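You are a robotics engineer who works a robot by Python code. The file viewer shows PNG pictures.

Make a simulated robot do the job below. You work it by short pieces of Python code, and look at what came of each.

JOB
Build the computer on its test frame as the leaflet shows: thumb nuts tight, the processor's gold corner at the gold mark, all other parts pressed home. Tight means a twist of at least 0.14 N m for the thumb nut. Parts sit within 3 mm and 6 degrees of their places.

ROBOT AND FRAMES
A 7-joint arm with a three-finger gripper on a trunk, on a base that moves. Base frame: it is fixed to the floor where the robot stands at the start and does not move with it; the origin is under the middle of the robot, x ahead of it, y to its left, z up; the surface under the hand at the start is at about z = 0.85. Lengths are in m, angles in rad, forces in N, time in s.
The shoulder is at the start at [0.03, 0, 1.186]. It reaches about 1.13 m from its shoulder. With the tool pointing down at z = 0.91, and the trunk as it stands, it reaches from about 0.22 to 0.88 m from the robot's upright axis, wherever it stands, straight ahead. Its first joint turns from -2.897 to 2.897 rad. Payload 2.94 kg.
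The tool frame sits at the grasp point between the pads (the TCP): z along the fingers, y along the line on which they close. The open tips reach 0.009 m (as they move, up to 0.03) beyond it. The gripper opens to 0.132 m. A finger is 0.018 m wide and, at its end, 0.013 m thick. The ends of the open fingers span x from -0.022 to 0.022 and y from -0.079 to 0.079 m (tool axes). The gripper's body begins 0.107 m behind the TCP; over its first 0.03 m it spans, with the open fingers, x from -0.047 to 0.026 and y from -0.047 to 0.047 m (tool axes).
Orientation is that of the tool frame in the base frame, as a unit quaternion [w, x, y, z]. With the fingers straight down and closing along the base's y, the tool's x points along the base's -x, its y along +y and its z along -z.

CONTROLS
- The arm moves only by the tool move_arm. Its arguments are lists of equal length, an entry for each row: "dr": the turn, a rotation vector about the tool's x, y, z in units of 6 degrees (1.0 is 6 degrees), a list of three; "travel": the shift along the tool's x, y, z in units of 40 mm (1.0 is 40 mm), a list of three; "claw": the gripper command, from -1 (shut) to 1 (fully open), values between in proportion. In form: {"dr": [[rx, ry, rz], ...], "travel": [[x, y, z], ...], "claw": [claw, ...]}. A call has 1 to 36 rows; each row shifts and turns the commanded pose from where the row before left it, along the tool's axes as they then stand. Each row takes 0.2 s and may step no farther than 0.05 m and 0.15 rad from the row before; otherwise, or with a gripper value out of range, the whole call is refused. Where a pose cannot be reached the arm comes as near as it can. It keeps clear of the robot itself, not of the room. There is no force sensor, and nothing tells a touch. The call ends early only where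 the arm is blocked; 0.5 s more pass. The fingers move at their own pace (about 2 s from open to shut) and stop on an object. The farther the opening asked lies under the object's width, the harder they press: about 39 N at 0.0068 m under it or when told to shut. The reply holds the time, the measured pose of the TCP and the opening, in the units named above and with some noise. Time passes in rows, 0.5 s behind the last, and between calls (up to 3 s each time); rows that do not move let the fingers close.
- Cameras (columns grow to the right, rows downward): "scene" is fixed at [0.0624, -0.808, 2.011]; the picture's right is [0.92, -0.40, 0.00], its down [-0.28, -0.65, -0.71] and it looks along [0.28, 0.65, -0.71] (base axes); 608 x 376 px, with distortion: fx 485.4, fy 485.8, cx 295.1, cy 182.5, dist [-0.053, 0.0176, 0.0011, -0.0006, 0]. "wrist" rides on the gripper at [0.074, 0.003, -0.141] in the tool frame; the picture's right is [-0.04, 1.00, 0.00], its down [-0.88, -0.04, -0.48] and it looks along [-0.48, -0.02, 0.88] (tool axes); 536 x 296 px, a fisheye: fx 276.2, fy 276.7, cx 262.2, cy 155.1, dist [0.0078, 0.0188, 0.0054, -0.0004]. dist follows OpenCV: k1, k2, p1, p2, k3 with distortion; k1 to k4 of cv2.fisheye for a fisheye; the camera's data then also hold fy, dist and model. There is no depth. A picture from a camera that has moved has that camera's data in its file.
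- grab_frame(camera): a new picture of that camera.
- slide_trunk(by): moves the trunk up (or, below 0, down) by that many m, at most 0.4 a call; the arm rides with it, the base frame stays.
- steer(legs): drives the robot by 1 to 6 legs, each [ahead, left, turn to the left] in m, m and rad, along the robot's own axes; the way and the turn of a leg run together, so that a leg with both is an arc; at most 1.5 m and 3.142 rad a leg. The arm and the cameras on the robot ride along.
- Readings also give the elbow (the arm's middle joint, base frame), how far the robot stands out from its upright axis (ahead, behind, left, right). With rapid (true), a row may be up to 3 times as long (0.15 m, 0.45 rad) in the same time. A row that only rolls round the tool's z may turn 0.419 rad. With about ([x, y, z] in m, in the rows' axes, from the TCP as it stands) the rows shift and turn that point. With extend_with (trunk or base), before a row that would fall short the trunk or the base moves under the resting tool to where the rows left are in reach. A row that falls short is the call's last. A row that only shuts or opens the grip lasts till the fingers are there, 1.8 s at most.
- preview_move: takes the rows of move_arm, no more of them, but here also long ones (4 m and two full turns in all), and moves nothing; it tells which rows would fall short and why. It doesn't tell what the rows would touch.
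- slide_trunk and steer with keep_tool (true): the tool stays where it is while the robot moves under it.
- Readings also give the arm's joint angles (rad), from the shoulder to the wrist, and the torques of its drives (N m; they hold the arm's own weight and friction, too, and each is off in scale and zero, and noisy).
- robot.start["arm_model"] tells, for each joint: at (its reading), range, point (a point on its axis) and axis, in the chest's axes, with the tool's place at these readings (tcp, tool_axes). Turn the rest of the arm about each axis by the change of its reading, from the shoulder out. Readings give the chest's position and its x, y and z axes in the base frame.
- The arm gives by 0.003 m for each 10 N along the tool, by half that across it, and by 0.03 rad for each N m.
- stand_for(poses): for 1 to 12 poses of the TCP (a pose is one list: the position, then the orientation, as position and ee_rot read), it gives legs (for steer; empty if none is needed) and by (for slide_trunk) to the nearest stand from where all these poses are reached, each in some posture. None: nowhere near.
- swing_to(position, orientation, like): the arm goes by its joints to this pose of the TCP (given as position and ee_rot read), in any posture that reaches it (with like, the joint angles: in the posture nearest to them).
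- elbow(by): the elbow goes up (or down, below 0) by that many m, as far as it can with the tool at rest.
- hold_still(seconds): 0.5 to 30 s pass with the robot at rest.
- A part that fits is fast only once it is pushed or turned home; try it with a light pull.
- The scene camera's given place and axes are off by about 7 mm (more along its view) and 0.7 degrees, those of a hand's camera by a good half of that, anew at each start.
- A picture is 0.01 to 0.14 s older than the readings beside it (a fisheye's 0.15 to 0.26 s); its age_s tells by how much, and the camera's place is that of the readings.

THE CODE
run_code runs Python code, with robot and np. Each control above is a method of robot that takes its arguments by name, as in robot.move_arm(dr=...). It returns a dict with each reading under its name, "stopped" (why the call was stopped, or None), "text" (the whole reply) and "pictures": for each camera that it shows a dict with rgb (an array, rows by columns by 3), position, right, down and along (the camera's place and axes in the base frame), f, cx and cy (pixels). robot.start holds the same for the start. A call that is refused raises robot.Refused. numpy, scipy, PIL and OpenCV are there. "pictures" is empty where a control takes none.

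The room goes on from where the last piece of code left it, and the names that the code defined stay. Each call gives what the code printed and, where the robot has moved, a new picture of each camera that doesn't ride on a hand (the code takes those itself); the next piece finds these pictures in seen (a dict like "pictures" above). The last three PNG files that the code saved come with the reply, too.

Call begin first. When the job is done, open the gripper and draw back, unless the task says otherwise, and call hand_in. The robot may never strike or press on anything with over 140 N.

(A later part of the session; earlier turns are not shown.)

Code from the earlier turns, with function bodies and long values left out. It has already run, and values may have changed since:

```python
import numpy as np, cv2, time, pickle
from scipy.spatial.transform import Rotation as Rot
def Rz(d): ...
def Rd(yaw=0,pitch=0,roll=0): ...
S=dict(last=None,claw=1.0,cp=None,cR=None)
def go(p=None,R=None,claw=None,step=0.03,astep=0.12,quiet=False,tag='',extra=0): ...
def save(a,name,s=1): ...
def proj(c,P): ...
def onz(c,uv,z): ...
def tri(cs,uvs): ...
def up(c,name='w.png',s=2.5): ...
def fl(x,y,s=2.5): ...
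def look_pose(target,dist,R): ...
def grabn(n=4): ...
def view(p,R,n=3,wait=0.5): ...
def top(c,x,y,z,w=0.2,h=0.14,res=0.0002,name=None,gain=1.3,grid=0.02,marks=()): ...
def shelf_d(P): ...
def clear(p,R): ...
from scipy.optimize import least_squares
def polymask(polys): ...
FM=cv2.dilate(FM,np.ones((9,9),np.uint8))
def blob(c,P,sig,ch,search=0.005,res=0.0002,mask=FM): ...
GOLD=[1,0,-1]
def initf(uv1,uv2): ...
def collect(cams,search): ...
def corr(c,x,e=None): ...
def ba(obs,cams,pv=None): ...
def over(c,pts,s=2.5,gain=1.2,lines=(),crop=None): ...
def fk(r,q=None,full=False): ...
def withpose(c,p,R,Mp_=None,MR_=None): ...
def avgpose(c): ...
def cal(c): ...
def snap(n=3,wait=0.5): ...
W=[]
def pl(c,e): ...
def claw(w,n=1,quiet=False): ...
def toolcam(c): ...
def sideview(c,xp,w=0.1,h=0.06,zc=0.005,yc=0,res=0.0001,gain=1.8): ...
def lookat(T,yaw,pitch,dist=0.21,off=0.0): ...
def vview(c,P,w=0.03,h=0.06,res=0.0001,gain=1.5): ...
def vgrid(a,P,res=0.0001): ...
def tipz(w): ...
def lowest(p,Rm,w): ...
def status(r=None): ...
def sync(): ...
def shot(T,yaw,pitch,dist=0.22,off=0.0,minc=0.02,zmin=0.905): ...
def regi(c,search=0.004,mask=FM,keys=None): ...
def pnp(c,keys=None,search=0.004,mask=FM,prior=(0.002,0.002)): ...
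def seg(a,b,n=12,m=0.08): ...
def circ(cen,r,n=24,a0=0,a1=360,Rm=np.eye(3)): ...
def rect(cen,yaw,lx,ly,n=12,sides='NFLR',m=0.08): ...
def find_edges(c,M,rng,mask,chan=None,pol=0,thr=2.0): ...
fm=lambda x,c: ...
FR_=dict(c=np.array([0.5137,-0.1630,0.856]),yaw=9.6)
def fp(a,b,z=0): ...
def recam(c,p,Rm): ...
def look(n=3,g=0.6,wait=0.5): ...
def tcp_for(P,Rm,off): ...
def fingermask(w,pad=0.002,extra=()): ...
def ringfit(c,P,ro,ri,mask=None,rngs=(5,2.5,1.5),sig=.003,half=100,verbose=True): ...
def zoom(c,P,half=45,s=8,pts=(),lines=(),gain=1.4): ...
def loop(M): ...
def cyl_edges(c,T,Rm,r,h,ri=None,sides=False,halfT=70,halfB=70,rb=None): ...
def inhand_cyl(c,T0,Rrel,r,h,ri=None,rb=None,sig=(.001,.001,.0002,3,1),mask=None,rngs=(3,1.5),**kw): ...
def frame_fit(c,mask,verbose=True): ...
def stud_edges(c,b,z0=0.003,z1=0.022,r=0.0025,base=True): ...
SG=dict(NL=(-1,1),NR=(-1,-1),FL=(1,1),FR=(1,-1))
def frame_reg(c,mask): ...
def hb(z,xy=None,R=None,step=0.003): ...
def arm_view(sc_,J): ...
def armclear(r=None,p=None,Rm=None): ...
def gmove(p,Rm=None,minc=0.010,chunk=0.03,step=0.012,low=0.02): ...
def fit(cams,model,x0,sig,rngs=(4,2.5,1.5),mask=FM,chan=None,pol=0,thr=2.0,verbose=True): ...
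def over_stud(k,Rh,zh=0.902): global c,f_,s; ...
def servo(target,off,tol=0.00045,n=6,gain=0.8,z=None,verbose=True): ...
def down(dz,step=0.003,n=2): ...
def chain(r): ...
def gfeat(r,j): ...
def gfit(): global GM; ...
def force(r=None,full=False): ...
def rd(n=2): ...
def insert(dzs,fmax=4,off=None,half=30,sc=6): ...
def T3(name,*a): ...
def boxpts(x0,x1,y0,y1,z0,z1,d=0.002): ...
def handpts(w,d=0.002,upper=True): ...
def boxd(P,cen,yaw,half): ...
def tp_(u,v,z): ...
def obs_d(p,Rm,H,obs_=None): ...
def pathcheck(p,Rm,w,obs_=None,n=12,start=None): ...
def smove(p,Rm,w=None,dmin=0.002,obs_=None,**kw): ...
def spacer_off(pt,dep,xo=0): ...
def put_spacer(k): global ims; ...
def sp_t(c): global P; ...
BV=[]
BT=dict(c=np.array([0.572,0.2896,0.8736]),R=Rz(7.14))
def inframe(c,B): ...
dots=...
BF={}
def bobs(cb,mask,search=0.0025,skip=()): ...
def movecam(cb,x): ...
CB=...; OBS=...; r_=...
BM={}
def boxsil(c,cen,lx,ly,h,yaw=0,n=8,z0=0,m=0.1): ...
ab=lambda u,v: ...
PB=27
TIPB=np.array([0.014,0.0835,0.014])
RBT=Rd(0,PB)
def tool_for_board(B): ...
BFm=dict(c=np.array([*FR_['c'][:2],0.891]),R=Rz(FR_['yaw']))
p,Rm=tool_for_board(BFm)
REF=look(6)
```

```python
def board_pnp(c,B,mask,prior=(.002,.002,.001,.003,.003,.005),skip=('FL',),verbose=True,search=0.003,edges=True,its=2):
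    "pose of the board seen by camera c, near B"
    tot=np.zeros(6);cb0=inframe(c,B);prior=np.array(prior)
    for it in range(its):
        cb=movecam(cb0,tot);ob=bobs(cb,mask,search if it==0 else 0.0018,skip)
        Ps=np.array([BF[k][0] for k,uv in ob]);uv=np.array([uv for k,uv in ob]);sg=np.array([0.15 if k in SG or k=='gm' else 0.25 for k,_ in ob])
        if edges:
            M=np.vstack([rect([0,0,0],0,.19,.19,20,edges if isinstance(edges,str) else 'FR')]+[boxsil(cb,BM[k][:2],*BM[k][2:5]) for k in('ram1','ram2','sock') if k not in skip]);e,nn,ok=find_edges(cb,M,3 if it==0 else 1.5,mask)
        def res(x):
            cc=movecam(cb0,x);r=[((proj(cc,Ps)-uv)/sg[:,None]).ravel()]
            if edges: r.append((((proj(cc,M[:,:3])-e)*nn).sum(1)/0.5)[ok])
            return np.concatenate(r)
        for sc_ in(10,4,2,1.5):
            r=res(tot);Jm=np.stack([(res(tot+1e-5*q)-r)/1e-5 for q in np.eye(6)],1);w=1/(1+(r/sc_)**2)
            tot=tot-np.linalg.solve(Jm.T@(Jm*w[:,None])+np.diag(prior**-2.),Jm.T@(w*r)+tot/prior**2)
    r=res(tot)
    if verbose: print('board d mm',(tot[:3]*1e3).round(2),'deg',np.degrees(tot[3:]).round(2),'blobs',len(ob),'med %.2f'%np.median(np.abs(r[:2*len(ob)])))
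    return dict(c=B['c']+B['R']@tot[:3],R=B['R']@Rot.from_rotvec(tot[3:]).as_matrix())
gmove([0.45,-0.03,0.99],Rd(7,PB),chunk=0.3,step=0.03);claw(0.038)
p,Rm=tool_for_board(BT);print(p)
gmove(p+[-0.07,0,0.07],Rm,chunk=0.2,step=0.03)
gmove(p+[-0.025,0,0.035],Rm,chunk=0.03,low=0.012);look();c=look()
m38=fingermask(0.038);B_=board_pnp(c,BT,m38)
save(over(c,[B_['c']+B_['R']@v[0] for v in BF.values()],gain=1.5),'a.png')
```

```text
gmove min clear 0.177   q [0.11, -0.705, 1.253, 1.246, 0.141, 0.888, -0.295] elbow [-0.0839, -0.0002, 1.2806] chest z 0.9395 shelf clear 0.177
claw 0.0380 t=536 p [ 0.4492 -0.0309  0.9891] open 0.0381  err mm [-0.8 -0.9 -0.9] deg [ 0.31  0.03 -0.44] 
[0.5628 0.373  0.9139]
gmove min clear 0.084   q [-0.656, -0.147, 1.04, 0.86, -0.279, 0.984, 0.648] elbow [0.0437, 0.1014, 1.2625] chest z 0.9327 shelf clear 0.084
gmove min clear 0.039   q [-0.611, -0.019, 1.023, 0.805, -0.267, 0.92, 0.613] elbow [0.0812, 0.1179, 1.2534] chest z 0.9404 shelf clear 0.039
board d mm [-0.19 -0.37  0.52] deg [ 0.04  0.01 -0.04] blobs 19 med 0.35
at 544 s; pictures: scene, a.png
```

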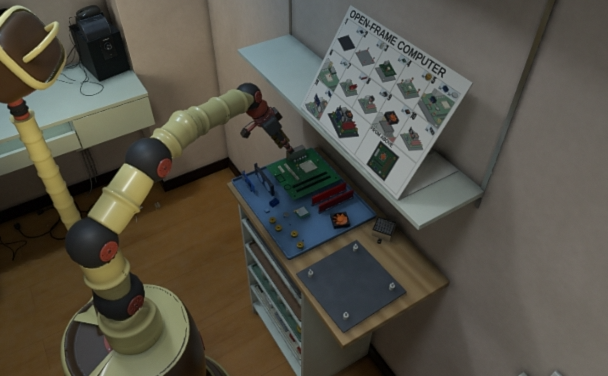

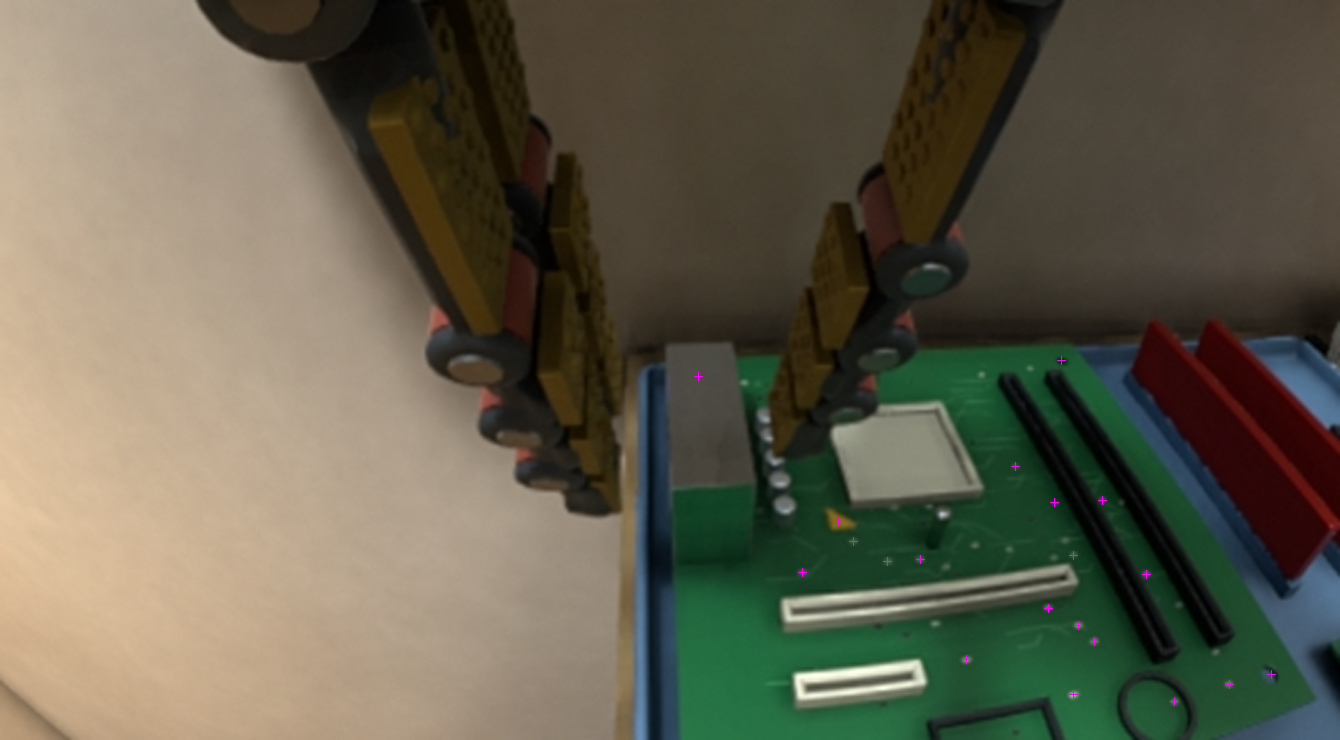

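```python
def look(n=3,g=0.6,wait=0.5,gr=0.35):
    c=snap(n,wait);e=c['tp']-S['cp']
    S['cp']=S['cp']+e*(1.0 if np.linalg.norm(e)>0.002 else g)
    rv=Rot.from_matrix(c['tR']@S['cR'].T).as_rotvec();S['cR']=Rot.from_rotvec(rv*gr).as_matrix()@S['cR']
    c=recam(c,S['cp'],c['tR']);c['e']=e;c['F']=force(c['r']);W[-1]=c;return c
look();look()
p,Rm=tool_for_board(B_)
gmove(p+[-0.004,0,0.008],Rm,chunk=0.02,step=0.008,low=0.012);c=look();B_=board_pnp(c,BT,m38);print(c['e'],c['F'])
p,Rm=tool_for_board(B_);go(p,Rm,step=0.004);c=look();B_=board_pnp(c,BT,m38);p,Rm=tool_for_board(B_);print((p-S['cp'])*1e3,c['F'])
go(p,Rm);claw(0.028);c=look();print(c['F']);save(zoom(c,BT['c']+BT['R']@[0.0,0.083,0.02],70,6),'a.png')
```

```text
gmove min clear 0.034   q [-0.593, 0.03, 1.026, 0.789, -0.267, 0.88, 0.604] elbow [0.0947, 0.1251, 1.2396] chest z 0.9404 shelf clear 0.034
board d mm [-0.17  0.61 -0.63] deg [ 0.13 -0.17  0.11] blobs 17 med 0.27
[-0.0009  0.0002 -0.0009] [ 0.5425  0.4974 -0.3093]
 t=549 p [0.5628 0.3729 0.9144] open 0.0377  err mm [ 0.5 -0.6  0.9] deg [-0.09 -0.3  -0.05] 
board d mm [ 0.02 -0.08  0.36] deg [ 0.15  0.02 -0.13] blobs 17 med 0.35
[ 0.4674 -0.0305  0.705 ] [ 0.682   0.1557 -0.0776]
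 t=550 p [0.564  0.3736 0.9155] open 0.0379  err mm [1.  0.7 1. ] deg [ 0.11  0.1  -0.23] 
claw 0.0280 t=551 p [0.5641 0.3732 0.9155] open 0.028  err mm [1.1 0.3 1. ] deg [-0.    0.09 -0.26] 
[0.2071 0.3687 0.301 ]
at 551 s; pictures: scene, a.png
```

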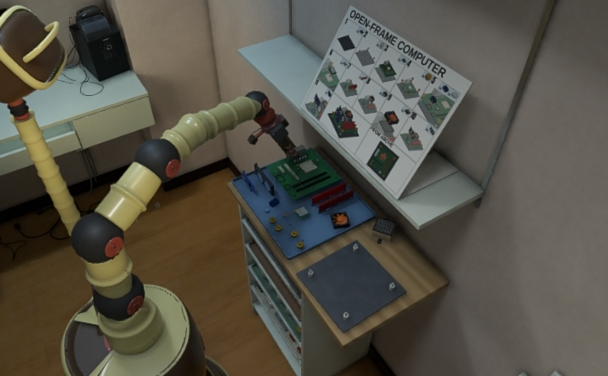

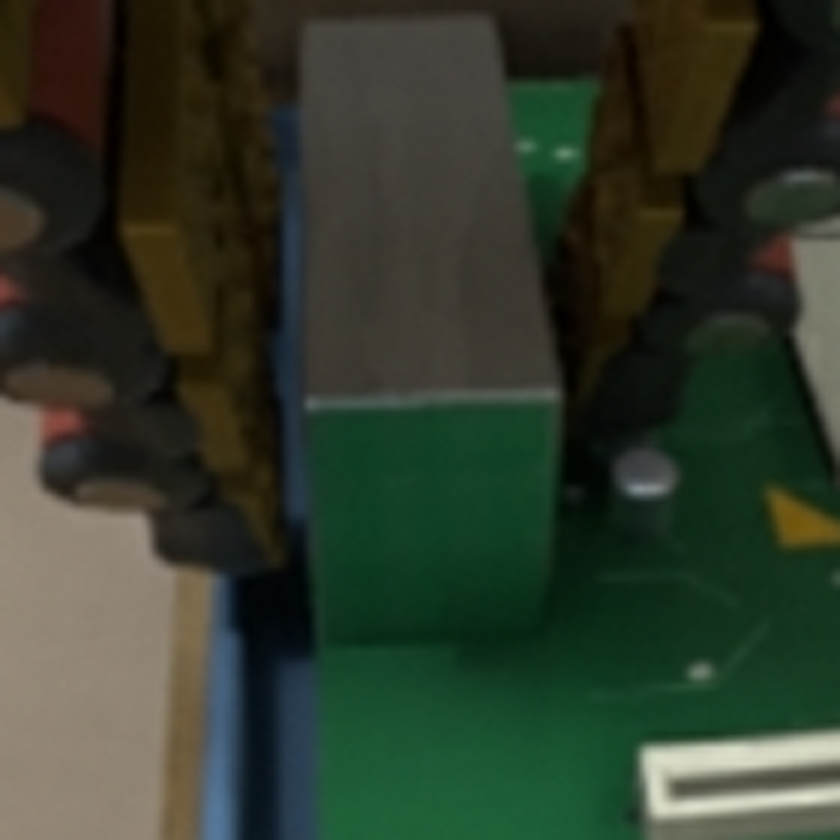

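```python
m23=fingermask(0.023)
go(S['cp']+[0,0,-0.0008],quiet=True)
claw(0.019);c=look();print(c['F']);claw(0.012);c=look();print(c['F'],c['r']['opening'])
def board_in_hand(c,H,verbose=True,**kw):
    return board_pnp(toolcam(c),H,m23,prior=(.002,.002,.002,.02,.02,.02),verbose=verbose,**kw)
H0=dict(c=c['tR'].T@(BT['c']-c['tp']),R=c['tR'].T@BT['R'])
H=board_in_hand(c,H0)
for i in range(3):
    go(S['cp']+[0,0,0.005],step=0.003,quiet=True);c=look();H=board_in_hand(c,H,search=0.004)
    Bw=c['tR']@H['R'];print('F',c['F'],'tilt',np.degrees(Rot.from_matrix(Bw@BT['R'].T).as_rotvec()),'z',(c['tp']+c['tR']@H['c'])[2])
status();save(over(toolcam(c),[H['c']+H['R']@v[0] for v in BF.values()],gain=1.5),'a.png')
```

```text
claw 0.0190 t=553 p [0.5625 0.3723 0.9156] open 0.023  err mm [-0.8 -0.4  1.4] deg [ 0.18  0.3  -0.02] 
[ 0.8787  0.3911 -2.9384]
claw 0.0120 t=554 p [0.5636 0.3736 0.9154] open 0.023  err mm [0.8 1.  0.9] deg [ 0.03 -0.13 -0.05] 
[ 0.099   0.3174 -2.6419] 0.0228
board d mm [0.25 0.06 1.6 ] deg [ 0.28 -0.18 -0.1 ] blobs 17 med 0.46
board d mm [-0.01 -0.   -0.03] deg [-0.01  0.05 -0.03] blobs 17 med 0.47
F [ 0.2539  0.0091 -2.5898] tilt [ 0.2703 -0.0451 -0.1297] z 0.8807615972272056
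board d mm [-0.   -0.02 -0.04] deg [-0.13  0.07 -0.1 ] blobs 17 med 0.57
F [ 0.3653  0.4938 -2.8907] tilt [ 0.092   0.0414 -0.2731] z 0.8851963304771273
board d mm [ 0.01 -0.02 -0.03] deg [ 0.04 -0.02 -0.  ] blobs 17 med 0.55
F [ 0.405   0.1683 -2.8775] tilt [ 0.2335  0.0006 -0.2661] z 0.8900216062477591
  q [-0.592, 0.045, 1.007, 0.782, -0.264, 0.892, 0.595] elbow [0.0954, 0.1256, 1.2381] chest z 0.9409 shelf clear 0.027
at 560 s; pictures: scene, a.png
```

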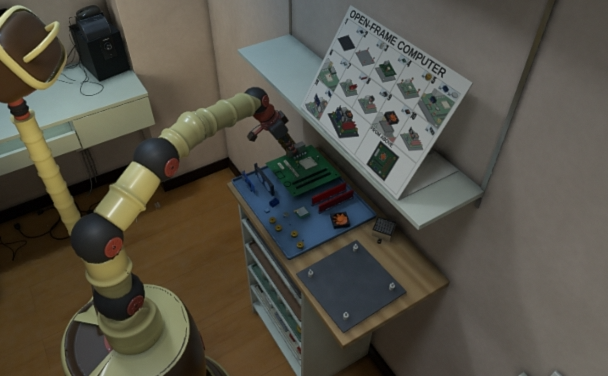

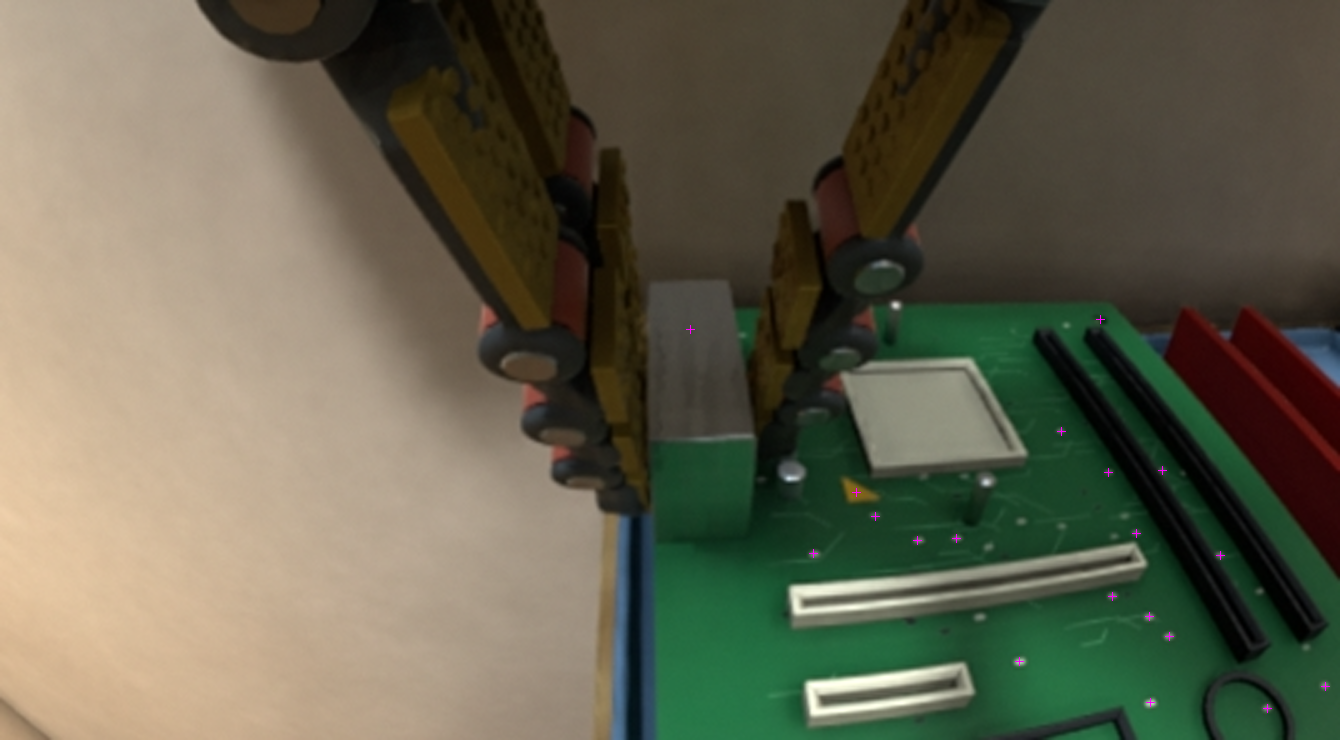

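```python
def pose_for_board(cen,Rb):
    Rm=Rb@H['R'].T;return np.array(cen)-Rm@H['c'],Rm
p,Rm=pose_for_board(BT['c']*[1,1,0]+[0,0,0.913]+BT['R']@[-0.006,0,0],BT['R']);gmove(p,Rm,step=0.006,low=0.012);c=look();print(c['F'])
gmove(S['cp']+Rz(6.8)@[-0.005,-0.2,0],chunk=0.1,step=0.012,low=0.012);c=look();print(c['F'])
p,Rm=pose_for_board([*FR_['c'][:2],0.913],Rz(FR_['yaw']));gmove(p,Rm,chunk=0.15,step=0.012);c=look();H=board_in_hand(c,H)
p,Rm=pose_for_board([*FR_['c'][:2],0.893],Rz(FR_['yaw']));gmove(p,Rm,step=0.005);c=look();c=look(6);H=board_in_hand(c,H);print(c['F'])
up(c,'a.png')
```

```text
gmove min clear 0.022   q [-0.593, 0.031, 0.979, 0.784, -0.253, 0.934, 0.574] elbow [0.0926, 0.121, 1.2487] chest z 0.9409 shelf clear 0.022
[-0.0145  0.3346 -2.2717]
gmove min clear 0.023   q [-0.279, -0.19, 1.044, 1.002, -0.094, 0.817, 0.201] elbow [0.0573, 0.0408, 1.2692] chest z 0.9359 shelf clear 0.026
[-0.2793  0.1694 -2.4551]
gmove min clear 0.079   q [0.213, -0.443, 1.107, 1.25, 0.237, 0.798, -0.51] elbow [-0.0166, -0.0154, 1.293] chest z 0.9394 shelf clear 0.131
board d mm [-0.17  0.22  0.09] deg [ 0.3  -0.16  0.23] blobs 16 med 0.28
gmove min clear 0.133   q [0.211, -0.438, 1.127, 1.264, 0.241, 0.757, -0.518] elbow [-0.015, -0.0169, 1.2919] chest z 0.9394 shelf clear 0.133
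board d mm [ 0.01 -0.03 -0.06] deg [ 0.    0.03 -0.04] blobs 16 med 0.32
[-0.0812  0.178  -2.5712]
at 576 s; pictures: scene, a.png
```

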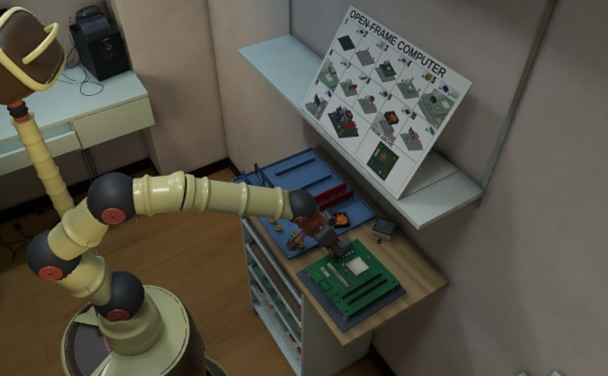

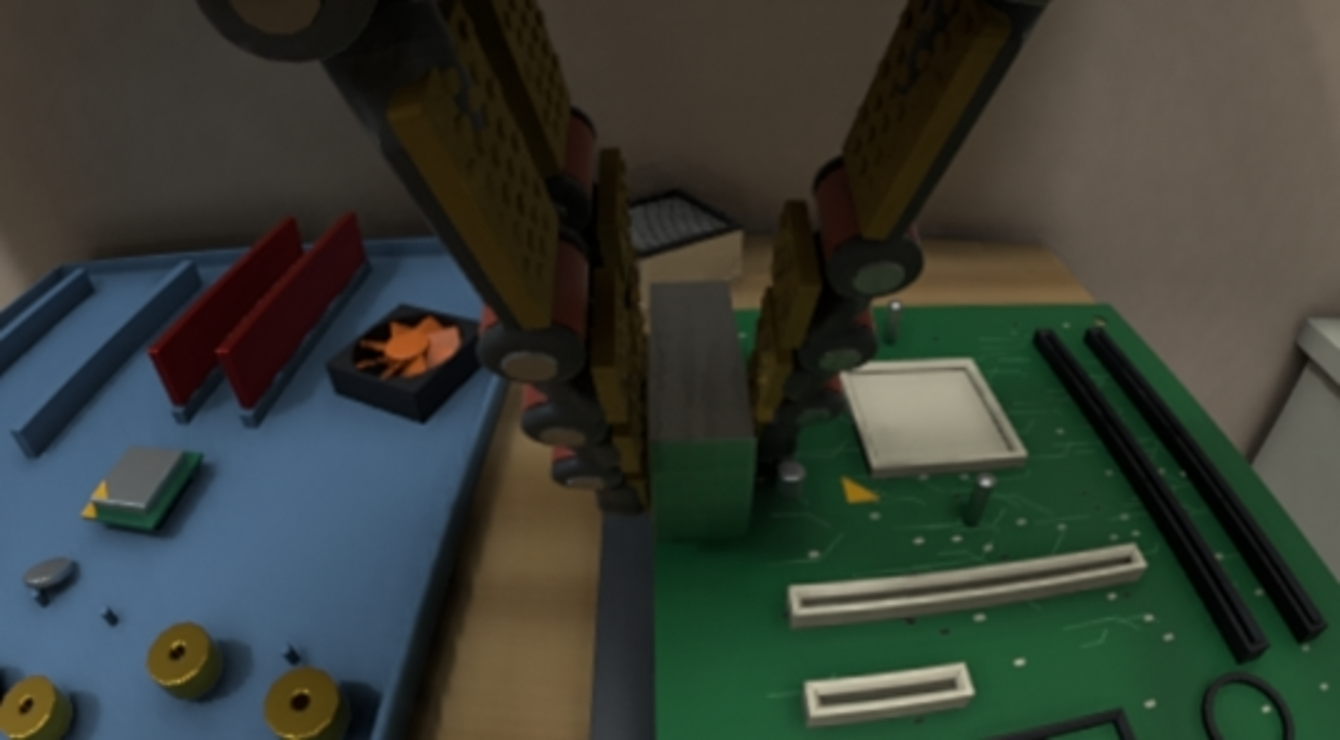

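```python
def perturb(c,x,pivot=None):
    Q=Rot.from_rotvec(x[3:]).as_matrix();return recam(c,c['tp']+x[:3],Q@c['tR'])
def gn(res,prior,x=None,scs=(10,4,2,1.5)):
    prior=np.array(prior,float);x=np.zeros(len(prior)) if x is None else x
    for sc_ in scs:
        r=res(x);Jm=np.stack([(res(x+q*prior*1e-2)-r)/(1e-2*prior@q) for q in np.eye(len(x))],1);w=1/(1+(r/sc_)**2)
        A=Jm.T@(Jm*w[:,None])+np.diag(prior**-2.);x=x-np.linalg.solve(A,Jm.T@(w*r)+x/prior**2)
    return x,np.sqrt(np.diag(np.linalg.inv(A)))
def frame_model(c):
    M=[rect(FR_['c'],FR_['yaw'],.2256,.2256,40,m=0.03)]
    for k in('FL','FR','NR'):
        a,b=SG[k];M.append(cyl_edges(c,fp(a*.082,b*.082,0.017),np.eye(3),0.007,0.0155,sides=True)[16:])
    return np.vstack(M)
x=np.zeros(6)
for rng in(3,1.5):
    cc=perturb(REF,x);M=frame_model(cc);e,nn,ok=find_edges(cc,M,rng,m23)
    x,sd=gn(lambda x:(((proj(perturb(REF,x),M[:,:3])-e)*nn).sum(1)/0.4)[ok],[.001,.001,.0004,.0015,.0015,.002],x)
print(x*1e3,sd*1e3,ok.sum());REFc=perturb(REF,x)
LM=[((299,691),.8672),((176,643),.8672),((25,696),.8672),((291,646),.857),((110,608),.857),((98,490),.866),((89,505),.861),((203,449),.861),((154,522),.859),((330,360),.869),((405,300),.869),((413,381),.869),((421,412),.854),((404,340),.869),((352,210),.89),((291,215),.89),((224,345),.891),((153,347),.891),((251,414),.855),((182,413),.855),((50,566),.862),((678,186),.882),((741,221),.882),((1041,239),.85)]
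LMu=np.array([fl(*u) for u,z in LM]);LMP=np.array([onz(REFc,fl(*u),z) for u,z in LM])
def gray(c):
    g=np.log(c['rgb'].astype(np.float32)@np.array([.4,.4,.2],np.float32)+8);return g-cv2.GaussianBlur(g,(0,0),5)
def track(ref,cur,P,half=6,rng=8,up_=4):
    g0,g1=gray(ref),gray(cur);out=[]
    for Pk in P:
        u0=proj(ref,Pk);u1=proj(cur,Pk)
        def patch(g,u,h):
            t=np.arange(-h*up_,h*up_+1)/up_;X,Y=np.meshgrid(u[0]+t,u[1]+t);return cv2.remap(g,X.astype(np.float32),Y.astype(np.float32),cv2.INTER_CUBIC,borderMode=cv2.BORDER_REPLICATE)
        r=cv2.matchTemplate(patch(g1,u1,half+rng),patch(g0,u0,half),cv2.TM_CCOEFF_NORMED);j,i=np.unravel_index(r.argmax(),r.shape)
        if min(i,j)==0 or max(i,j)==r.shape[0]-1: out.append([*u1,0]);continue
        dx=(r[j,i+1]-r[j,i-1])/2/(2*r[j,i]-r[j,i+1]-r[j,i-1]);dy=(r[j+1,i]-r[j-1,i])/2/(2*r[j,i]-r[j+1,i]-r[j-1,i])
        out.append([u1[0]+(i+dx)/up_-rng,u1[1]+(j+dy)/up_-rng,r[j,i]])
    return np.array(out)
def localize(c,verbose=True):
    t=track(REFc,c,LMP,rng=4);g=t[:,2]>0.85
    M=rect(FR_['c'],FR_['yaw'],.2256,.2256,60,'L',0.03);e,nn,ok=find_edges(c,M,2.5,m23)
    f=lambda x:np.r_[((proj(perturb(c,x),LMP[g])-t[g,:2])/0.2).ravel(),(((proj(perturb(c,x),M[:,:3])-e)*nn).sum(1)/0.4)[ok]]
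    x,sd=gn(f,[.001,.001,.0005,.002,.002,.002])
    if verbose: print('loc',(x*1e3).round(2),'sd',(sd*1e3).round(2),'n',g.sum(),'med %.2f'%np.median(np.abs(f(x))))
    return perturb(c,x)
def board_err(c,verbose=True):
    cc=localize(c,verbose);cen=cc['tp']+cc['tR']@H['c'];Rb=cc['tR']@H['R']
    rv=Rot.from_matrix(Rz(FR_['yaw'])@Rb.T).as_rotvec()
    print(' holes mm',{k:((cen+Rb@[a*.082,b*.082,0]-fp(a*.082,b*.082)*[1,1,0])*1e3).round(1).tolist() for k,(a,b) in SG.items()},'rot',np.degrees(rv).round(2))
    return cen,rv
cen,rv=board_err(c)
save(over(REFc,frame_model(REFc)[:,:3].tolist()+LMP.tolist()),'a.png')
```

```text
[ 0.6728  1.0332 -1.5946 -0.0576  0.1172 -1.3069] [0.2102 0.1223 0.152  0.8785 0.9405 0.8819] 133
loc [-0.36  1.01 -0.99 -1.96  0.45 -3.8 ] sd [0.11 0.08 0.15 0.72 0.67 0.47] n 23 med 0.44
 holes mm {'NL': [-0.1, 0.5, 892.2], 'NR': [0.0, 0.6, 892.7], 'FL': [-0.1, 0.7, 892.7], 'FR': [0.0, 0.7, 893.1]} rot [ 0.14  0.17 -0.05]
at 576 s; pictures: a.png
```

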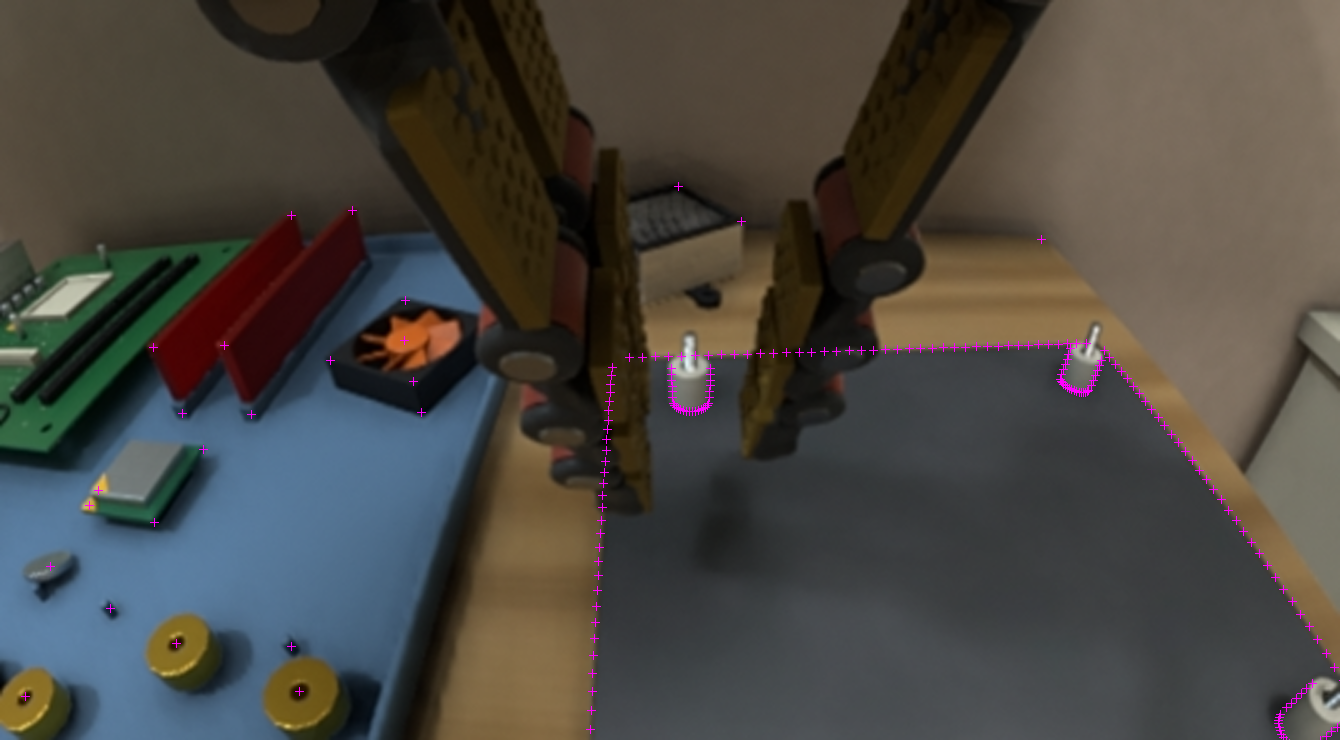

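```python
FSZ=0.2242;FR_['c']=np.array([0.5131,-0.1630,0.857])
def frame_model(c):
    M=[rect(FR_['c'],FR_['yaw'],FSZ,FSZ,40,m=0.03)]
    for k in('FL','FR','NR'):
        a,b=SG[k];M.append(cyl_edges(c,fp(a*.082,b*.082,0.0158),np.eye(3),0.007,0.0155,sides=True)[16:])
    return np.vstack(M)
x=np.zeros(6)
for rng in(3,1.5):
    cc=perturb(REF,x);M=frame_model(cc);e,nn,ok=find_edges(cc,M,rng,m23)
    x,sd=gn(lambda x:(((proj(perturb(REF,x),M[:,:3])-e)*nn).sum(1)/0.4)[ok],[.001,.001,.0004,.0015,.0015,.002],x)
print(x*1e3,sd*1e3,ok.sum());REFc=perturb(REF,x);LMP=np.array([onz(REFc,fl(*u),z+0.0005) for u,z in LM])
def localize(c,verbose=True):
    t=track(REFc,c,LMP,rng=4);g=t[:,2]>0.85
    M=rect(FR_['c'],FR_['yaw'],FSZ,FSZ,60,'L',0.03);e,nn,ok=find_edges(c,M,2.5,m23)
    f=lambda x:np.r_[((proj(perturb(c,x),LMP[g])-t[g,:2])/0.2).ravel(),(((proj(perturb(c,x),M[:,:3])-e)*nn).sum(1)/0.4)[ok]]
    x,sd=gn(f,[.001,.001,.0005,.002,.002,.002])
    if verbose: print('loc',(x*1e3).round(2),'n',g.sum(),'med %.2f'%np.median(np.abs(f(x))))
    return perturb(c,x)
def board_step(z,gain=0.8):
    c=snap(4);cen,rv=board_err(c);d=np.array([*FR_['c'][:2],z])-cen;print('  F',force().round(1))
    Q=Rot.from_rotvec(rv*gain).as_matrix();pc=S['cp']+S['cR']@H['c']
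    Rn=Q@S['cR'];go(pc+d*gain-Rn@H['c'],Rn,quiet=True)
for i in range(3): board_step(0.8905)
c=snap(4);board_err(c);print(force())
```

```text
[ 0.0172  0.6635 -1.1842 -0.7233 -0.6721  0.6506] [0.214  0.1243 0.1642 0.9183 0.9922 0.9042] 132
loc [-1.05  0.62 -0.69 -2.36 -0.15 -1.8 ] n 23 med 0.41
 holes mm {'NL': [-0.1, -0.1, 892.6], 'NR': [0.3, -0.0, 893.1], 'FL': [-0.2, 0.4, 893.1], 'FR': [0.3, 0.5, 893.6]} rot [ 0.16  0.2  -0.17]
  F [-0.1  0.4 -2.5]
loc [-1.3   0.1  -0.33 -1.8  -1.12  0.7 ] n 23 med 0.49
 holes mm {'NL': [-0.6, 0.7, 891.3], 'NR': [-1.6, 0.5, 891.1], 'FL': [-0.4, -0.3, 891.5], 'FR': [-1.4, -0.5, 891.3]} rot [-0.08  0.05  0.36]
  F [-0.   0.5 -2.7]
loc [-1.79  0.85 -0.74 -1.26 -0.72  0.38] n 23 med 0.31
 holes mm {'NL': [0.5, 0.3, 890.9], 'NR': [0.9, 0.3, 891.4], 'FL': [0.4, 0.7, 890.3], 'FR': [0.9, 0.8, 890.8]} rot [ 0.21 -0.18 -0.16]
  F [-1.1  0.7 -1.1]
loc [ 0.05  1.28  1.12 -3.91 -3.08  0.3 ] n 23 med 0.42
 holes mm {'NL': [0.2, 0.3, 890.5], 'NR': [0.0, 0.3, 890.4], 'FL': [0.3, 0.1, 890.1], 'FR': [0.1, 0.1, 890.0]} rot [ 0.01 -0.14  0.07]
[-0.501   0.0876 -2.5123]
at 580 s; pictures: scene
```

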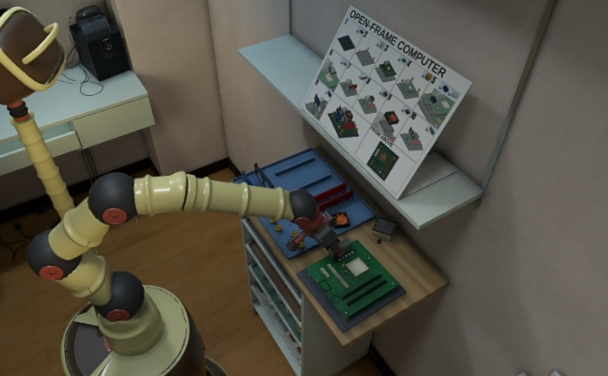

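```python
for dz in(0.002,0.002,0.002,0.003,0.003):
    c=down(dz,n=3);print();H=board_in_hand(c,H,False);board_err(c,False)
    if c['F'][2]>1.5: print('contact');break
up(c,'a.png')
```

```text
err [ 0.5  1.2 -0.3] F [-3.8  0.2 -2.1] t7 -0.01 open 0.0228 
 holes mm {'NL': [-0.4, 0.3, 888.5], 'NR': [-0.6, 0.2, 887.9], 'FL': [-0.3, 0.0, 887.4], 'FR': [-0.6, -0.0, 886.7]} rot [-0.15 -0.42  0.09]
  err [-0.3  0.6 -0. ] F [-1.1  0.6 -2.4] t7 -0.04 open 0.0228 
 holes mm {'NL': [-0.5, 0.7, 886.6], 'NR': [-0.6, 0.7, 886.0], 'FL': [-0.5, 0.6, 885.8], 'FR': [-0.6, 0.6, 885.2]} rot [-0.15 -0.3   0.02]
  err [-0.2  1.8 -0.3] F [-1.3  0.8 -3. ] t7 -0.04 open 0.0228 
 holes mm {'NL': [-0.5, 0.9, 883.8], 'NR': [-0.7, 0.9, 883.4], 'FL': [-0.5, 0.8, 883.6], 'FR': [-0.7, 0.8, 883.2]} rot [-0.15 -0.1   0.04]
  err [ 0.2  1.  -0.2] F [-2.6  0.2 -2.3] t7 -0.08 open 0.0228 
 holes mm {'NL': [-0.4, 0.3, 881.7], 'NR': [-0.6, 0.2, 881.2], 'FL': [-0.4, 0.1, 881.4], 'FR': [-0.5, 0.1, 880.9]} rot [-0.17 -0.14  0.06]
  err [-0.5  1.1 -0.6] F [ 1.   0.3 -3.1] t7 -0.02 open 0.0228 
 holes mm {'NL': [-0.5, 0.1, 877.8], 'NR': [-0.6, 0.1, 877.2], 'FL': [-0.4, -0.0, 877.8], 'FR': [-0.5, -0.0, 877.2]} rot [-0.19 -0.03  0.04]
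at 584 s; pictures: scene, a.png
```

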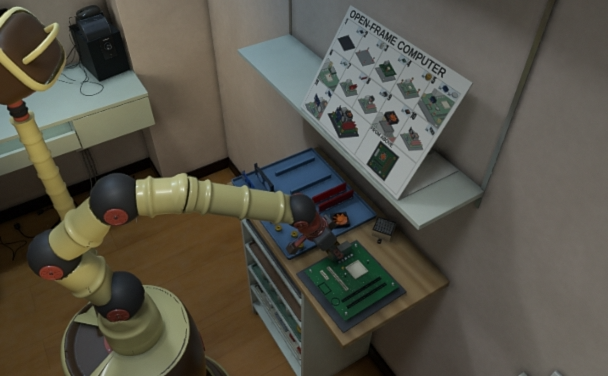

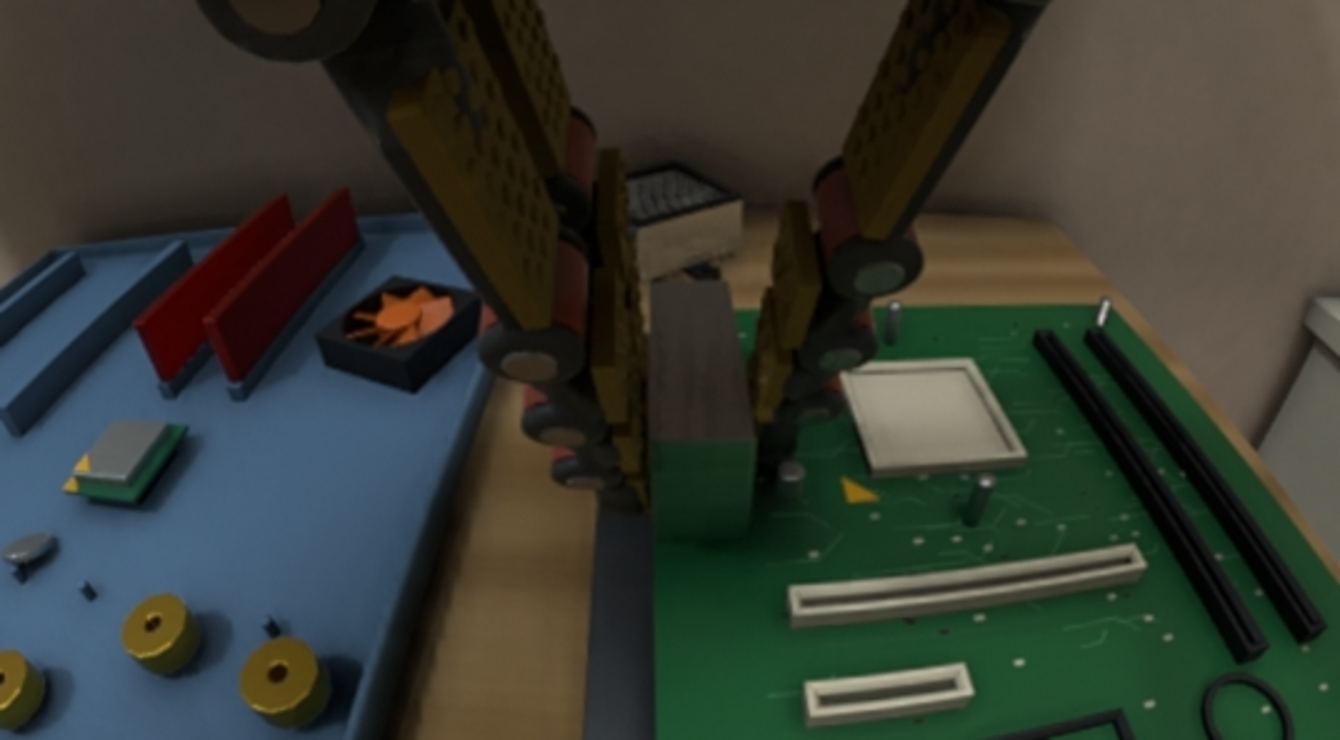

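```python
for dz in(0.002,0.0015,0.0015,0.0015,0.0015,0.0015):
    c=down(dz,n=3);print();H=board_in_hand(c,H,False);board_err(c,False)
    if c['F'][2]>5: print('contact');break
go(S['cp']+[0,0,0.002],quiet=True)
claw(0.038);gmove(S['cp']+[-0.02,0,0.05],step=0.01);claw(0.132)
BP=dict(c=fp(-0.0005,0.0002)*[1,1,0]+[0,0,0.875],R=Rz(FR_['yaw']))
PV=[]
for p,Rm in [([0.435,-0.175,0.965],Rd(9.6,5)),([0.46,-0.22,0.965],Rd(70,0)),([0.46,-0.11,0.975],Rd(-70,0)),([0.47,-0.17,0.975],Rd(9.6,-3))]:
    gmove(p,Rm,chunk=0.1,step=0.03);look();PV.append(look(5));B_=board_pnp(PV[-1],BP,FM,skip=tuple(SG),edges='NFLR');print(B_['c'],np.degrees(Rot.from_matrix(B_['R']).as_rotvec()))
for i in range(3): up(PV[i],f'b{i}.png')
```

```text
err [-0.1  0.4  1.3] F [-3.5  0.8 -1.8] t7 0.0 open 0.0228 
 holes mm {'NL': [-0.3, -0.1, 876.9], 'NR': [-0.2, -0.1, 876.6], 'FL': [-0.3, -0.1, 876.5], 'FR': [-0.3, -0.0, 876.2]} rot [-0.09 -0.16 -0.02]
  err [-0.1  0.5  2.6] F [-5.8  0.2  1.5] t7 -0.05 open 0.0228 
 holes mm {'NL': [-0.4, -0.0, 876.7], 'NR': [-0.5, -0.1, 876.6], 'FL': [-0.4, -0.2, 876.2], 'FR': [-0.5, -0.2, 876.0]} rot [-0.02 -0.19  0.05]
  err [-0.1  0.5  4.1] F [-7.  -0.3  4.1] t7 -0.01 open 0.0228 
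 holes mm {'NL': [-0.4, -0.0, 876.7], 'NR': [-0.6, -0.1, 876.5], 'FL': [-0.4, -0.2, 876.3], 'FR': [-0.5, -0.2, 876.1]} rot [-0.04 -0.16  0.04]
  err [-0.1  0.4  5.6] F [-8.7  0.3  8.3] t7 0.06 open 0.0228 
 holes mm {'NL': [-0.4, -0.0, 876.6], 'NR': [-0.5, -0.0, 876.5], 'FL': [-0.4, -0.2, 876.2], 'FR': [-0.5, -0.2, 876.0]} rot [-0.02 -0.16  0.05]
contact
claw 0.0380 t=590 p [ 0.501  -0.0804  0.9126] open 0.0383  err mm [-0.4  1.4 -0.3] deg [-0.01  0.15 -0.16] 
gmove min clear 0.140   q [0.218, -0.487, 1.084, 1.295, 0.23, 0.822, -0.504] elbow [-0.0344, -0.0104, 1.2951] chest z 0.9352 shelf clear 0.148
claw 0.1320 t=593 p [ 0.4814 -0.081   0.9619] open 0.132  err mm [-0.   0.8 -1. ] deg [-0.03  0.38 -0.16] 
gmove min clear 0.107   q [0.34, -0.248, 0.925, 1.152, 0.045, 1.232, -0.515] elbow [0.0219, -0.0386, 1.3006] chest z 0.9352 shelf clear 0.107
board d mm [ 0.4  -0.38  1.34] deg [-0.02  0.12  0.22] blobs 20 med 0.41
[ 0.513  -0.1632  0.8763] [-0.0328  0.1207  9.818 ]
gmove min clear 0.065   q [0.386, -0.052, 0.843, 1.002, 0.005, 1.347, -1.609] elbow [0.0711, -0.0686, 1.2872] chest z 0.932 shelf clear 0.065
board d mm [ 0.29 -1.11  1.45] deg [ 0.16 -0.28  0.16] blobs 20 med 0.58
[ 0.513  -0.1639  0.8764] [ 0.1875 -0.263   9.7565]
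gmove min clear 0.051   q [0.195, -0.145, 0.85, 1.089, -0.007, 1.344, 1.031] elbow [0.0505, -0.0274, 1.298] chest z 0.9337 shelf clear 0.051
board d mm [ 1.18 -0.47  0.4 ] deg [0.19 0.12 0.18] blobs 20 med 0.38
[ 0.5138 -0.1632  0.8754] [0.1754 0.1345 9.7789]
gmove min clear 0.034   q [0.284, -0.024, 0.798, 0.998, -0.028, 1.421, -0.452] elbow [0.0827, -0.0522, 1.2865] chest z 0.9337 shelf clear 0.034
board d mm [ 0.99 -1.77  0.63] deg [ 0.09 -0.59  0.25] blobs 20 med 0.34
[ 0.5138 -0.1645  0.8756] [ 0.1399 -0.5777  9.8481]
at 623 s; pictures: scene, b0.png, b1.png, b2.png
```

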